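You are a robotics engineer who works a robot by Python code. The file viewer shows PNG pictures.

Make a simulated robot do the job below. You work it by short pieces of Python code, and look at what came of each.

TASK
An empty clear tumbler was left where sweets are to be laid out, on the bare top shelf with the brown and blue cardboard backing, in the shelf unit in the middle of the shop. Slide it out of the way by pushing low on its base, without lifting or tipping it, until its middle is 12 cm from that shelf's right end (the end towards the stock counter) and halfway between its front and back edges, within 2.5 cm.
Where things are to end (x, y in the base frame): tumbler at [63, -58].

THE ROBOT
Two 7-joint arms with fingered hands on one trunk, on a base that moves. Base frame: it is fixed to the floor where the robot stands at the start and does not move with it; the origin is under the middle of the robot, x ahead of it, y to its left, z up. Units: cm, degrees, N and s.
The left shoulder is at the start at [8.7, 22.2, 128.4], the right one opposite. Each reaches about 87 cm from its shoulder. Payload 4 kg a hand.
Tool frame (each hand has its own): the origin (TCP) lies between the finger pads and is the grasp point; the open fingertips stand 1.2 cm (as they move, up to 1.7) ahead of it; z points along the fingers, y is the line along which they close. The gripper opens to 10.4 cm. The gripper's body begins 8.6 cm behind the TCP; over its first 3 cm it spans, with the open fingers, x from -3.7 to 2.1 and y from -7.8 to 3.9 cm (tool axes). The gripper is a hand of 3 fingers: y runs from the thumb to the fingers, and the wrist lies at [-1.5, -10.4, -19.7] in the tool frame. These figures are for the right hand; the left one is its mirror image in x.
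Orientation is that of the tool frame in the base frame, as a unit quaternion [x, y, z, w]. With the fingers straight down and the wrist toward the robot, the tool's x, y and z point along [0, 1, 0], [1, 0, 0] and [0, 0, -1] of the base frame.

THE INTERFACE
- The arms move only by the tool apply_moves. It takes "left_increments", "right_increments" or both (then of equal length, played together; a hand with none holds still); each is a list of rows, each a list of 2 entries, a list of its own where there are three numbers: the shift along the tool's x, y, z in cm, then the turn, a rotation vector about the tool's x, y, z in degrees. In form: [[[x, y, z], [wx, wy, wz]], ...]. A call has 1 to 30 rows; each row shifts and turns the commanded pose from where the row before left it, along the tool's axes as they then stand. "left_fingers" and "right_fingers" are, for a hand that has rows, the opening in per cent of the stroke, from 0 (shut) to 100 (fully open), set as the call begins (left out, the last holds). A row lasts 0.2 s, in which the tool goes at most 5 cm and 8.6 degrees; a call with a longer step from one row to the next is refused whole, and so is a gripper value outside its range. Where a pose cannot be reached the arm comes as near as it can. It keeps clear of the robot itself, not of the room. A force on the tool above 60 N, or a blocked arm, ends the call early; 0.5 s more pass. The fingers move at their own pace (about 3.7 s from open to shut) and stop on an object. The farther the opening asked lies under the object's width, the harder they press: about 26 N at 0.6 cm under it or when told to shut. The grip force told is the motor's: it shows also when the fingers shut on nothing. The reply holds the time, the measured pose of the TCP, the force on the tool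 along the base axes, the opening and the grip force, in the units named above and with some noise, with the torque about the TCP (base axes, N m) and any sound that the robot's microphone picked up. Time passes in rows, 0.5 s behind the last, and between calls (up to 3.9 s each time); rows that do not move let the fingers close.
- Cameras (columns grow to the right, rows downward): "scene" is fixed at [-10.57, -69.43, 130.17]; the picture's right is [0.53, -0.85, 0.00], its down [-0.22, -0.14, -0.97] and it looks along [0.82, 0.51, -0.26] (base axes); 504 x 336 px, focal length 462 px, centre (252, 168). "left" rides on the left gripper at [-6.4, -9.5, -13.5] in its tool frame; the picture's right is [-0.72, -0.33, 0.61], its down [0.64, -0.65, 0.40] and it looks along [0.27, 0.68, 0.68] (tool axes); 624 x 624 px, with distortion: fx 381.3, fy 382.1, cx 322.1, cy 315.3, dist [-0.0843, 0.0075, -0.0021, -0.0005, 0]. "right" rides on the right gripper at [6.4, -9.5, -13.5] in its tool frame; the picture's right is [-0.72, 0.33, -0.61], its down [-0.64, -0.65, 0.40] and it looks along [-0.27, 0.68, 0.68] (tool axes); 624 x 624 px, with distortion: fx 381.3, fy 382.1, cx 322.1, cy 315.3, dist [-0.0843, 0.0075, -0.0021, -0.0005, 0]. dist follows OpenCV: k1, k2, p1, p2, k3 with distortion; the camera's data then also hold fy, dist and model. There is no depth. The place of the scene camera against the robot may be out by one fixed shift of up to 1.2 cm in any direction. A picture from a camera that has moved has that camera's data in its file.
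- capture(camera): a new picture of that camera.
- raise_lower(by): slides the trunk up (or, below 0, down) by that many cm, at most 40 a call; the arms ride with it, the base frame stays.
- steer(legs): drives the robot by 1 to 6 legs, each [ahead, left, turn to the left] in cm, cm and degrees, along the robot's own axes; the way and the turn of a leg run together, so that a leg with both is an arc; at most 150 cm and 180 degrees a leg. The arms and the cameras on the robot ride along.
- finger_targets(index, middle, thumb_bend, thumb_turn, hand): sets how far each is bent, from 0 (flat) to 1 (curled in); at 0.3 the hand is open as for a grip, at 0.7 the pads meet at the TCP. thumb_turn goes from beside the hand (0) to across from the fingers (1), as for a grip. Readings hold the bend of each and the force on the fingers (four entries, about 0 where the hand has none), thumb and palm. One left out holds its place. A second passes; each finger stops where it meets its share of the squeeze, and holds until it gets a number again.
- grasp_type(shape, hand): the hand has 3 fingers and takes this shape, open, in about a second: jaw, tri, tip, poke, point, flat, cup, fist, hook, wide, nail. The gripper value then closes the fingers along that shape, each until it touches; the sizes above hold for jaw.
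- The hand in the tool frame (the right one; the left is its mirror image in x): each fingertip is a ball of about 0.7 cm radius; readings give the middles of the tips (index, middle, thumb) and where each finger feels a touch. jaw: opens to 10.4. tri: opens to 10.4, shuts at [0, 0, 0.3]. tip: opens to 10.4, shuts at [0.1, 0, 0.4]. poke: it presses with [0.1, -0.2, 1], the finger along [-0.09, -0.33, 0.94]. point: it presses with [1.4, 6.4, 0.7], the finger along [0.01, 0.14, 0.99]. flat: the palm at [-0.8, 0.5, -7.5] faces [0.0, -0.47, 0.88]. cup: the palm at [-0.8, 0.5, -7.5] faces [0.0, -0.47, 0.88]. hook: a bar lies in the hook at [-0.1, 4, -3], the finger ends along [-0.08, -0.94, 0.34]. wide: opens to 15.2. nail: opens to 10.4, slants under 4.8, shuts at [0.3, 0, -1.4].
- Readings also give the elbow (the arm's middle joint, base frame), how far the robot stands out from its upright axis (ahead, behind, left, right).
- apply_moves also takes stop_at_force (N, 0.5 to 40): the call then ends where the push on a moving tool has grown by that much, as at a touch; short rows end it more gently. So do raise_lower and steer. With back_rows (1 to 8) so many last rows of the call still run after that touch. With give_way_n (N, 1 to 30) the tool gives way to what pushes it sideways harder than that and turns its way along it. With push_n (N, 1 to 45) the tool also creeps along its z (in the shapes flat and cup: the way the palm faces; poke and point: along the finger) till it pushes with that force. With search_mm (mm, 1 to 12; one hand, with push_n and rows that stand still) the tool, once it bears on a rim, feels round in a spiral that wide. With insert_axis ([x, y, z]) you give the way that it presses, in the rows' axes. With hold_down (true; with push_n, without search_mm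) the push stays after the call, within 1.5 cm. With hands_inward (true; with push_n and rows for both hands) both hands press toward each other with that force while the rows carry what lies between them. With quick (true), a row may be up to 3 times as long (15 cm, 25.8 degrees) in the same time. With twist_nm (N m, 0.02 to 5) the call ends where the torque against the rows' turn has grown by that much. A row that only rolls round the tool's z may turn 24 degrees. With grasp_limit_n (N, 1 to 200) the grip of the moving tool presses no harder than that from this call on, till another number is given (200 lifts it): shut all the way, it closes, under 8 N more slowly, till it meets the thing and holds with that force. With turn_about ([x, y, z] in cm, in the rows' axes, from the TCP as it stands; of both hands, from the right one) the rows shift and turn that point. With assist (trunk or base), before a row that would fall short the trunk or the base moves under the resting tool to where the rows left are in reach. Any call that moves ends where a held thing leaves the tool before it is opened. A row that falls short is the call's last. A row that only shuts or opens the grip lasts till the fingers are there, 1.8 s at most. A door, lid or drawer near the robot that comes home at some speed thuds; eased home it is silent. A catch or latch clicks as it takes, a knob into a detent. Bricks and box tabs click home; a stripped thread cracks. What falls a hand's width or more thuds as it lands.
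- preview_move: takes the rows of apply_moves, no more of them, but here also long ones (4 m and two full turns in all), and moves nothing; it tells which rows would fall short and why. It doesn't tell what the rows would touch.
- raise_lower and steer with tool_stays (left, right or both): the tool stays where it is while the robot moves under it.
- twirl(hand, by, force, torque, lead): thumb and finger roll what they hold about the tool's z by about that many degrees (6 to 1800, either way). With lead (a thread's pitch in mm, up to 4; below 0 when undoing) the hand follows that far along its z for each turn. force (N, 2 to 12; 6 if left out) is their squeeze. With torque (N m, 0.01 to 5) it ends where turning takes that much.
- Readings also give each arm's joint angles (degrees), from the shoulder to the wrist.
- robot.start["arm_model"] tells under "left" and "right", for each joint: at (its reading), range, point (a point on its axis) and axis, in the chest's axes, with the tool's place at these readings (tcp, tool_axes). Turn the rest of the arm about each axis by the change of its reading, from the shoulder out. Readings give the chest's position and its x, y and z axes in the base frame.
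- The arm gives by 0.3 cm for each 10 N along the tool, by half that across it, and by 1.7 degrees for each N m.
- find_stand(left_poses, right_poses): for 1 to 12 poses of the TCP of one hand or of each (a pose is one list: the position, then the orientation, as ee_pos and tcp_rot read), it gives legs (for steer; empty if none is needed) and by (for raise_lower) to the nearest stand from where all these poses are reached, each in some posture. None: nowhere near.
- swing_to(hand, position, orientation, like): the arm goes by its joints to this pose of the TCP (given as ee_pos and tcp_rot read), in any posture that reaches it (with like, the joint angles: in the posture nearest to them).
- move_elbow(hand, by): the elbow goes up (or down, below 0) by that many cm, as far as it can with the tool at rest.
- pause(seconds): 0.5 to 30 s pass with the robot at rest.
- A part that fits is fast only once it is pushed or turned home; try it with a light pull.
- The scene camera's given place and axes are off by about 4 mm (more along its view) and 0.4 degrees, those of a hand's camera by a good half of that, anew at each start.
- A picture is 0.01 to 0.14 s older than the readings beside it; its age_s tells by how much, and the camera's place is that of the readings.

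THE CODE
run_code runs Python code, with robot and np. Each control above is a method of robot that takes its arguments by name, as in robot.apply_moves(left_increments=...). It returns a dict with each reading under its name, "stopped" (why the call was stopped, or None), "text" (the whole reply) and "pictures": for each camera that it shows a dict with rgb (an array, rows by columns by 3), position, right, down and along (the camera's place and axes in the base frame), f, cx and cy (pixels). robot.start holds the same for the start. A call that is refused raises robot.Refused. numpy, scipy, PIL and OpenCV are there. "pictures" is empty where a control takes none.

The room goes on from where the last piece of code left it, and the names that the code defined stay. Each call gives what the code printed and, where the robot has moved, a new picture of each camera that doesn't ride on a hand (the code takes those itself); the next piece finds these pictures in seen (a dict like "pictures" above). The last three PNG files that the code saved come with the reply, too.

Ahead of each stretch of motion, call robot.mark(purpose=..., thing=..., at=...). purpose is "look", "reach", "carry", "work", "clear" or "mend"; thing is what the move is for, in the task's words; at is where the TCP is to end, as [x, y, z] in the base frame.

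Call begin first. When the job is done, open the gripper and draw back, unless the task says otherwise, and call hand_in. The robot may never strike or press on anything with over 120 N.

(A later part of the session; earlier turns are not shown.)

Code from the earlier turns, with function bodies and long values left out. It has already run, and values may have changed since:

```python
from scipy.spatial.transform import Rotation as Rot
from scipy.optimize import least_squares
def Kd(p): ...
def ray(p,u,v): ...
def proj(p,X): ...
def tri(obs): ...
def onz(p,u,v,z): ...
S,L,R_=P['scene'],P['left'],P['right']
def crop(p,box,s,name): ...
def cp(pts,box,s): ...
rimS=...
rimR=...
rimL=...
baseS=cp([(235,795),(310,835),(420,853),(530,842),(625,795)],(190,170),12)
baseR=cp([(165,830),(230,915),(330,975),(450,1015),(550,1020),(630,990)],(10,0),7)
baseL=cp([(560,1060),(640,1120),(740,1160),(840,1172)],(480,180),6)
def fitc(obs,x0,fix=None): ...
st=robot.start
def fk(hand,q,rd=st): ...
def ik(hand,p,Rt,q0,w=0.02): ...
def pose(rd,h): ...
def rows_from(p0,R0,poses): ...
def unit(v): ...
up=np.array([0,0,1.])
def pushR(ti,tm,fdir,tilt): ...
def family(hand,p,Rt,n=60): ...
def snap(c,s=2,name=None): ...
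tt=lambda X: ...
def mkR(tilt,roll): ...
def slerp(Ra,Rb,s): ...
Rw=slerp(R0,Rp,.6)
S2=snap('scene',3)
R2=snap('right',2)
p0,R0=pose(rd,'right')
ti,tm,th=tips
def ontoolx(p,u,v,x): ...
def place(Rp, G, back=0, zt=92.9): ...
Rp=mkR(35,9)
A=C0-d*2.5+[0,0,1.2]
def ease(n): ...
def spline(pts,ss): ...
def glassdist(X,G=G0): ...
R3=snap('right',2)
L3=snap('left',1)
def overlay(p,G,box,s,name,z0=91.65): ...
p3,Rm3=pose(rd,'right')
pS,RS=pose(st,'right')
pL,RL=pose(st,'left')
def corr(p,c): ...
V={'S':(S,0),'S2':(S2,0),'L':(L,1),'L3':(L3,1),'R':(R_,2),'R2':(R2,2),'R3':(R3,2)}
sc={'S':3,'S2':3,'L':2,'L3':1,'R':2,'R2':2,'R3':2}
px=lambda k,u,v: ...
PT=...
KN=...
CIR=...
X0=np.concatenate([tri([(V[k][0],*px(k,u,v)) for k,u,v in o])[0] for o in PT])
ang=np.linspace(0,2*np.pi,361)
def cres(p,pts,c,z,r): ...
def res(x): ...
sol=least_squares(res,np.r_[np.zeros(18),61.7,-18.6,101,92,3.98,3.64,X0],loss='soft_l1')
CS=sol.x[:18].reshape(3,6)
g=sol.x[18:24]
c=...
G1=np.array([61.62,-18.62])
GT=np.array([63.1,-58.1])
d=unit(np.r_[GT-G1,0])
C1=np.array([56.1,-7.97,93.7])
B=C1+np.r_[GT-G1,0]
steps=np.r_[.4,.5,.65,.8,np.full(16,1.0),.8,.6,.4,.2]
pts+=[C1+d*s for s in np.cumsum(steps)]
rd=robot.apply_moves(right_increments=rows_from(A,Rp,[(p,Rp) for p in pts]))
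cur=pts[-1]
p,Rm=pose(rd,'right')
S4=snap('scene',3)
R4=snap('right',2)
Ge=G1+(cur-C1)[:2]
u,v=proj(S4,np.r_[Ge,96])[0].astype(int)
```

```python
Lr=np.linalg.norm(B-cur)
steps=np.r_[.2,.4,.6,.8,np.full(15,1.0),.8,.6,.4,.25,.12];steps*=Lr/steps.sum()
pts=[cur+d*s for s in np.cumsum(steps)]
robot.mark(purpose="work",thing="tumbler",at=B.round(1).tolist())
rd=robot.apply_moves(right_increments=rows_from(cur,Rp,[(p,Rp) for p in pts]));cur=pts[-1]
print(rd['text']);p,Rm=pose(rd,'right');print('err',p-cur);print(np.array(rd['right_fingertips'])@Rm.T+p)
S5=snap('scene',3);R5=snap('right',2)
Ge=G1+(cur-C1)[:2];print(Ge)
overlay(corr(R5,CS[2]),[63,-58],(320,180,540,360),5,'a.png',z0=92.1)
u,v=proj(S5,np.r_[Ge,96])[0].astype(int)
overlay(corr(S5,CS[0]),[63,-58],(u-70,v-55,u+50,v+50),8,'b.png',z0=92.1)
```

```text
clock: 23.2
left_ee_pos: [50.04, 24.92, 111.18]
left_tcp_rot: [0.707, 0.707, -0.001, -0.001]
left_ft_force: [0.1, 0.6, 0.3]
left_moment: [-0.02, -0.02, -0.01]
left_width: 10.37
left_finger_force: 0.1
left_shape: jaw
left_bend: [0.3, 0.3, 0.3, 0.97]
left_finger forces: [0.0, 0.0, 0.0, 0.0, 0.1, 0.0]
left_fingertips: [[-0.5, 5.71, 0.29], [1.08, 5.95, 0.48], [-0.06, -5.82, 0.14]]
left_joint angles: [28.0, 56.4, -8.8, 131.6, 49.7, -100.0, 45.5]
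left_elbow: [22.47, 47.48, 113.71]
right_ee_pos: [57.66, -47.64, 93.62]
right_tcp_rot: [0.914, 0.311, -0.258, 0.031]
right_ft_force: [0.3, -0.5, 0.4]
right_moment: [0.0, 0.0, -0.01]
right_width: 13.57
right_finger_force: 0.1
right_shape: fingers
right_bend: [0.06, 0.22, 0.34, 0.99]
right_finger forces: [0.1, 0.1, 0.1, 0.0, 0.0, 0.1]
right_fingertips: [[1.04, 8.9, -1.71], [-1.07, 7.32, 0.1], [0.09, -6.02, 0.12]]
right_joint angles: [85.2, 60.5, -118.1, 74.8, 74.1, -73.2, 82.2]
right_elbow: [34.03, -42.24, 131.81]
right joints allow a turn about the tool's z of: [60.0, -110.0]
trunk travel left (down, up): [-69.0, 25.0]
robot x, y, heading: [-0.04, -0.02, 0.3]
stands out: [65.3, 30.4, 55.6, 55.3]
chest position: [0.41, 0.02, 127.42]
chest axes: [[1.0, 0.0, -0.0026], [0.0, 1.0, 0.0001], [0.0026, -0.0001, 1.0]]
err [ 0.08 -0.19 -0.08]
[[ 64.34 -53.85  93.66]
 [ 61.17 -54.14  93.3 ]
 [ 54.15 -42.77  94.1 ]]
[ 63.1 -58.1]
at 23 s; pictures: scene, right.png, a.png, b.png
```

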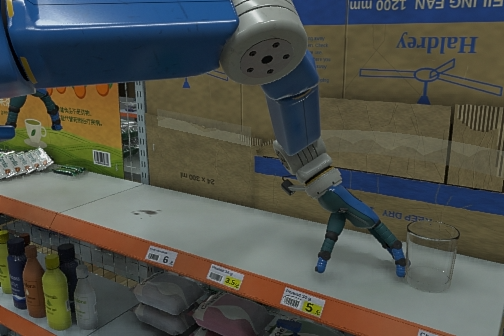

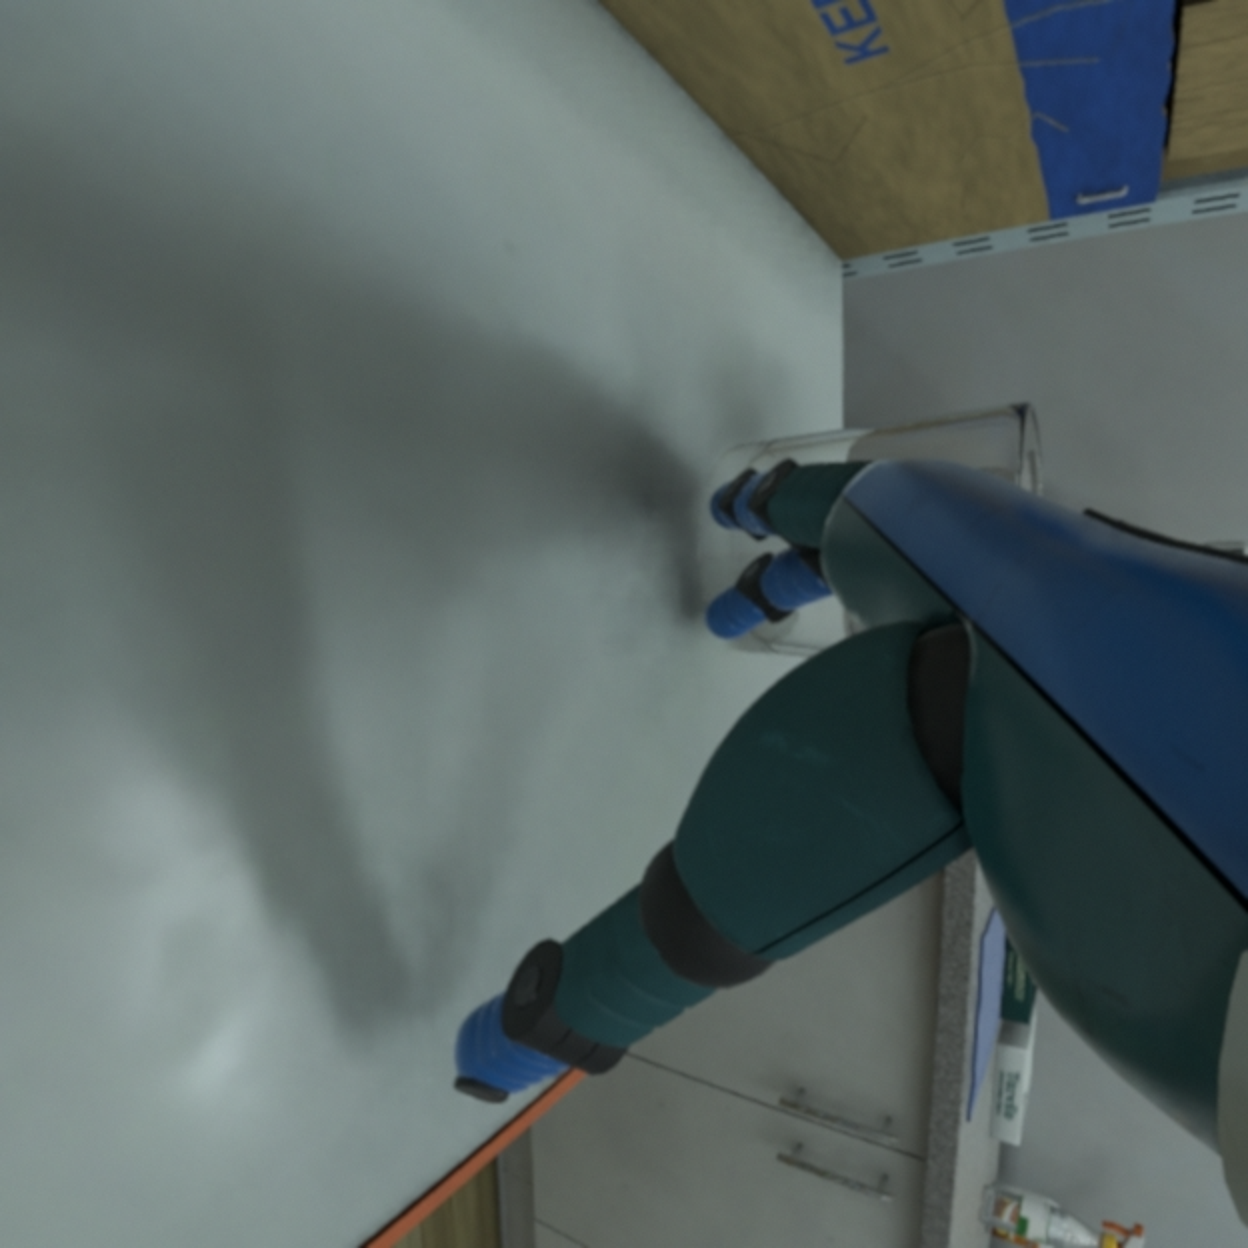

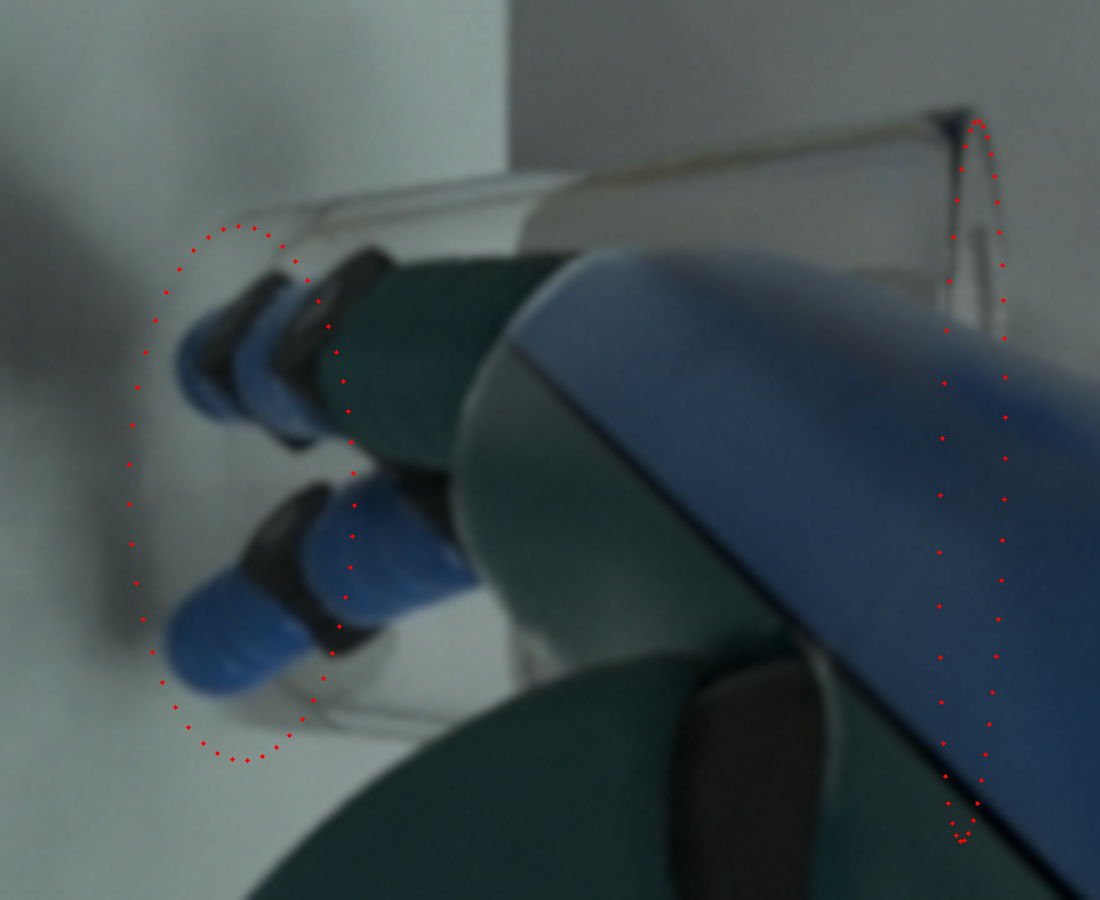

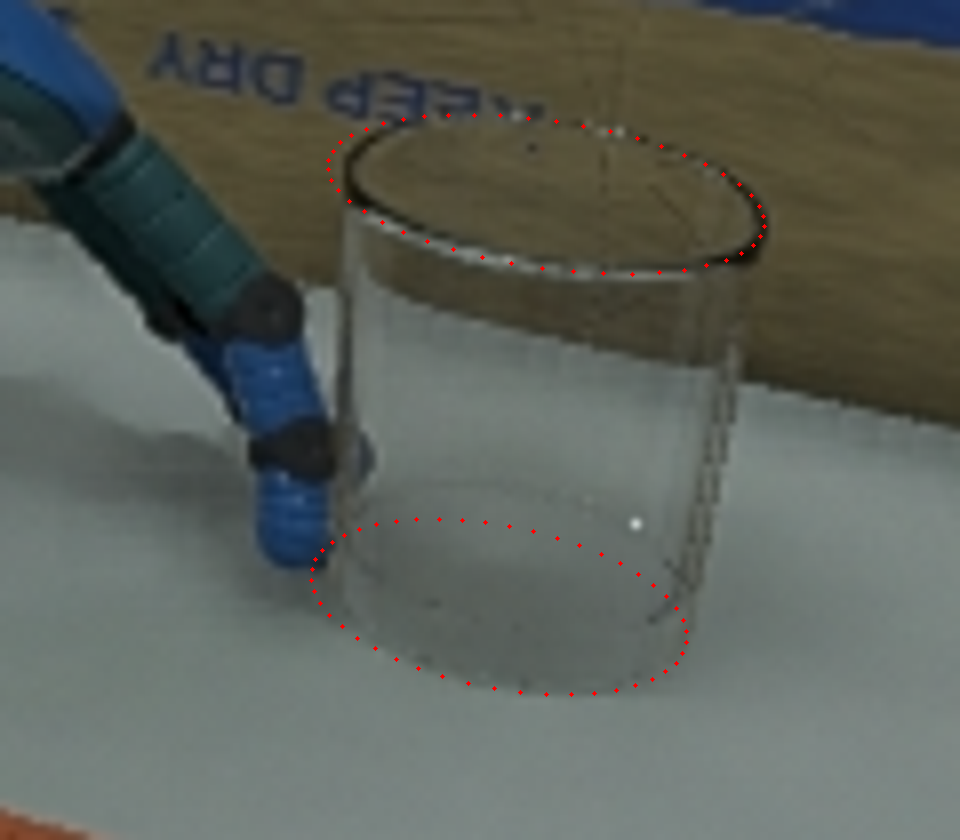

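```python
E=np.array([46,-37,108.]);ss=ease(12)
path=spline([cur,cur-d*3.5+[0,0,1.3],cur+[-4,8,7],E],ss)
rows=rows_from(cur,Rp,[(p,slerp(Rp,Rw,max(0,(s-.25)/.75))) for p,s in zip(path,ss)])
pv=robot.preview_move(right_increments=rows)['text'];print(pv)
if 'every row is in reach' in pv:
    robot.mark(purpose="clear",thing="tumbler",at=E.tolist())
    rd=robot.apply_moves(right_increments=rows);print(rd['text'])
    S6=snap('scene',3);R6=snap('right',2)
    overlay(corr(S6,CS[0]),[63,-58],(u-70,v-55,u+50,v+50),8,'b.png',z0=92.1)
    Q=corr(R5,CS[2]);print('end',onz(Q,843/2,400/2,92.15),'back',onz(Q,730/2,140/2,92.15),'front',onz(Q,565/2,1072/2,92.15))
```

```text
every row is in reach
right fingertips at the last pose, as now bent (base frame): [[54.3, -40.9, 108.0], [51.4, -42.1, 107.0], [40.9, -34.0, 108.6]]
clock: 26.1
left_ee_pos: [50.04, 24.9, 111.18]
left_tcp_rot: [0.707, 0.707, -0.001, -0.001]
left_ft_force: [0.2, 0.1, 0.1]
left_moment: [0.01, 0.01, 0.0]
left_width: 10.37
left_finger_force: 0.1
left_shape: jaw
left_bend: [0.3, 0.3, 0.3, 0.97]
left_finger forces: [0.0, 0.1, 0.0, 0.0, 0.1, 0.1]
left_fingertips: [[-0.5, 5.71, 0.29], [1.08, 5.95, 0.48], [-0.06, -5.82, 0.14]]
left_joint angles: [27.9, 56.4, -8.9, 131.4, 49.6, -99.9, 45.5]
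left_elbow: [22.13, 47.51, 113.63]
right_ee_pos: [45.85, -37.25, 107.92]
right_tcp_rot: [0.867, 0.478, -0.139, -0.005]
right_ft_force: [0.1, 0.3, 0.5]
right_moment: [0.01, -0.01, 0.0]
right_width: 13.88
right_finger_force: 0.1
right_shape: fingers
right_bend: [0.03, 0.22, 0.33, 0.99]
right_finger forces: [0.0, 0.0, 0.0, 0.0, 0.0, 0.0]
right_fingertips: [[1.08, 9.21, -2.0], [-1.07, 7.32, 0.1], [0.09, -6.02, 0.12]]
right_joint angles: [106.2, 93.8, -114.9, 128.4, 67.2, -77.1, 85.6]
right_elbow: [18.97, -50.42, 140.76]
right joints allow a turn about the tool's z of: [100.0, -230.0]
trunk travel left (down, up): [-69.0, 25.0]
robot x, y, heading: [-0.04, -0.02, 0.3]
stands out: [57.6, 30.4, 55.5, 58.4]
chest position: [0.33, -0.05, 127.5]
chest axes: [[1.0, 0.0, -0.0021], [0.0, 1.0, 0.0003], [0.0021, -0.0003, 1.0]]
end [ 70.39 -69.34  92.15] back [ 76.85 -57.32  92.15] front [ 50.18 -47.58  92.15]
at 26 s; pictures: scene, scene.png, right.png, b.png
```

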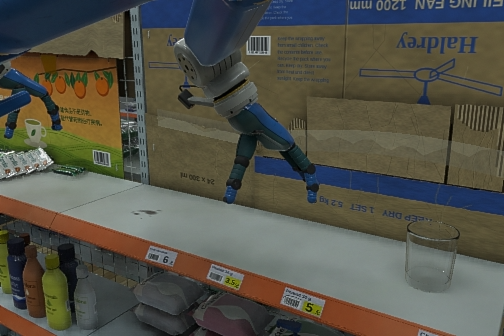

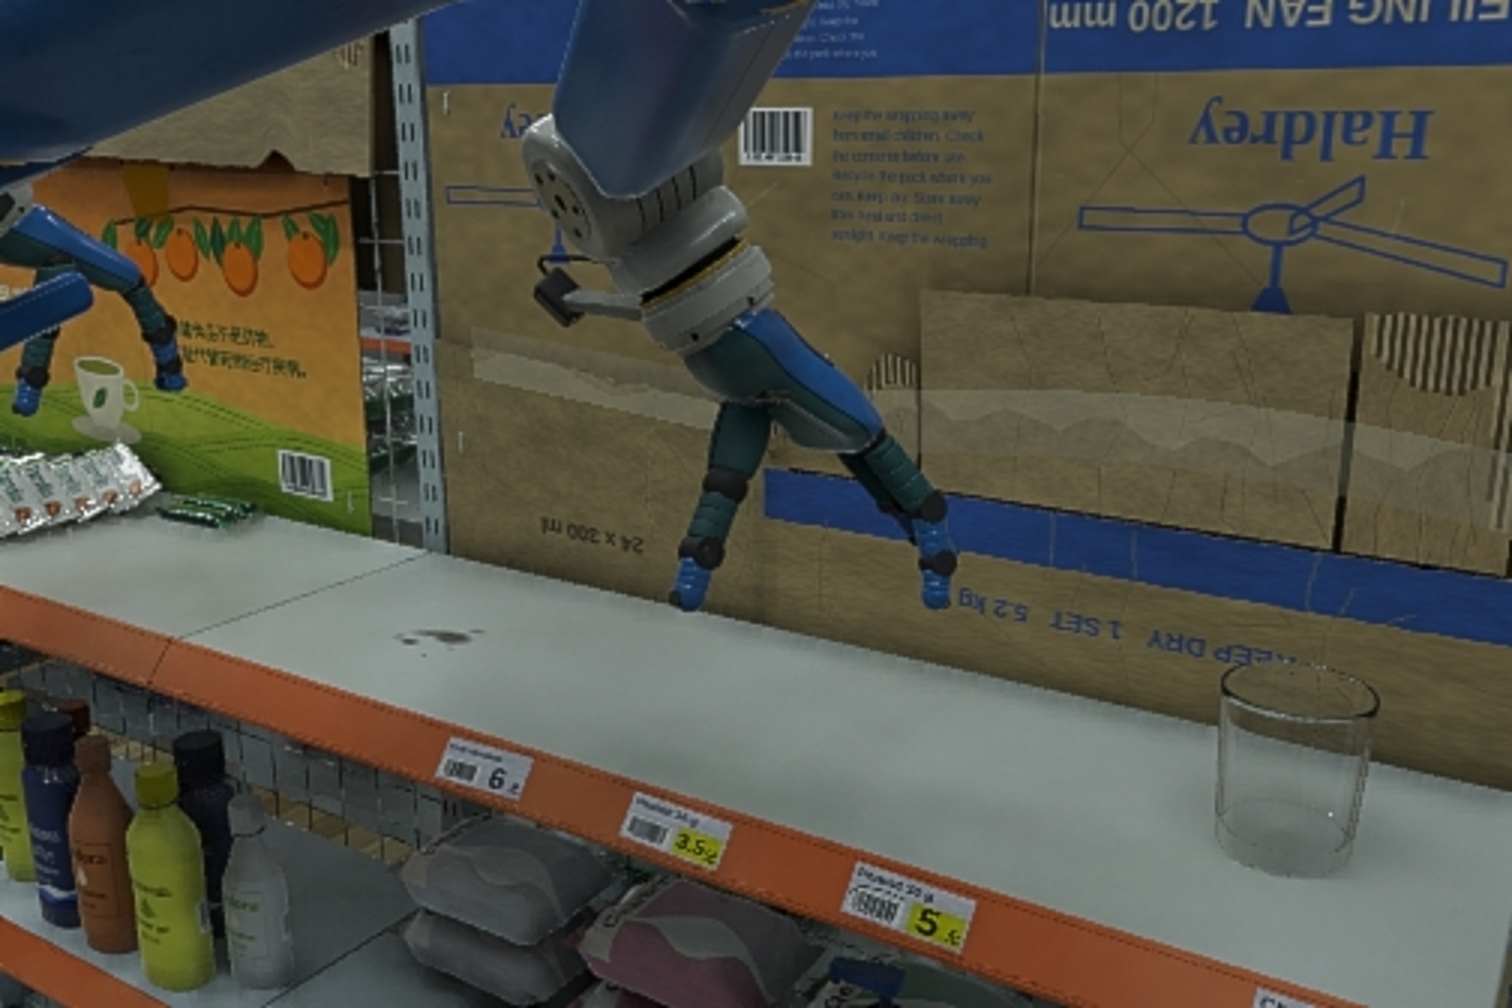

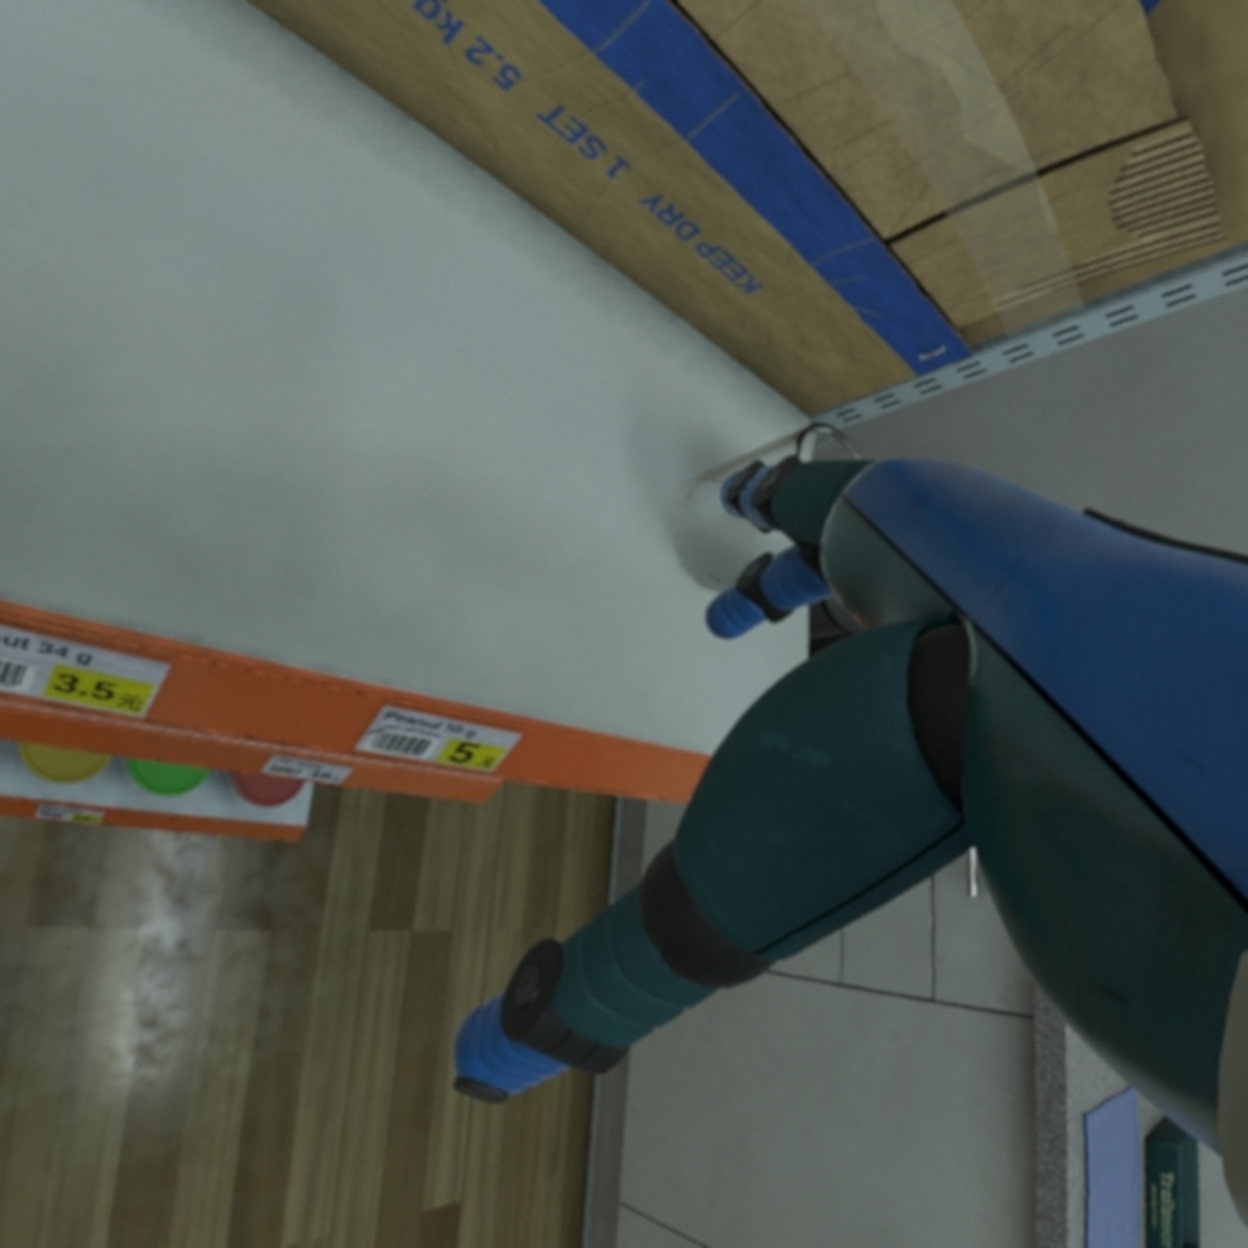

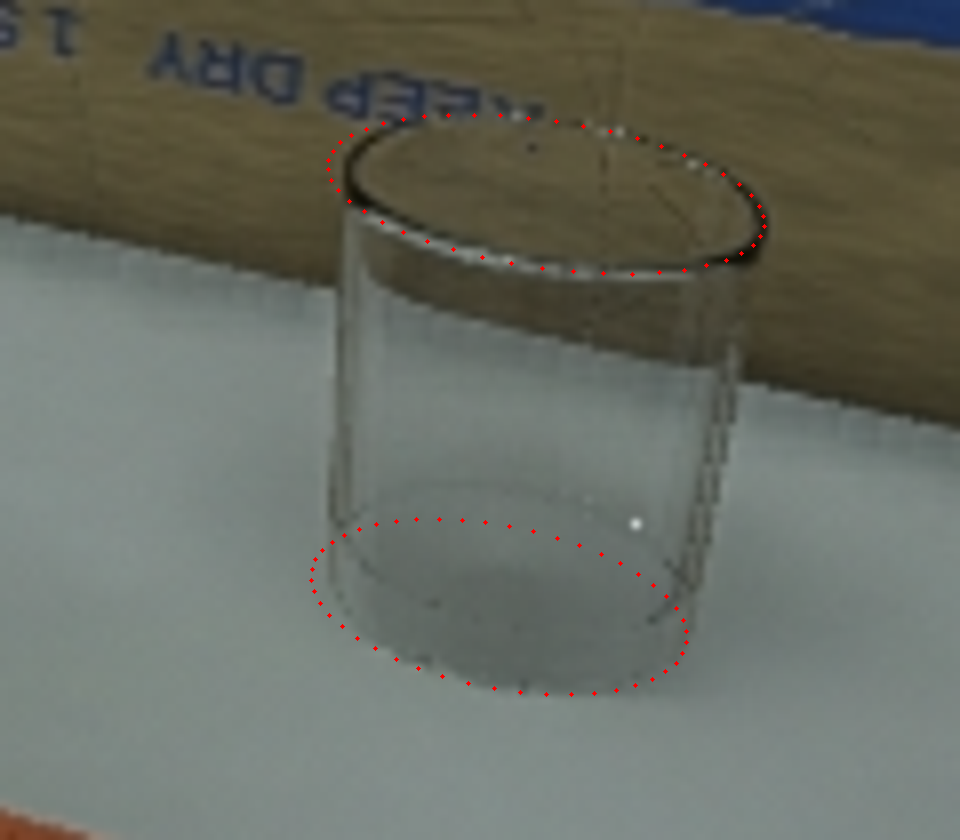

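Request:
hand_in()

```text
Handed in.
```

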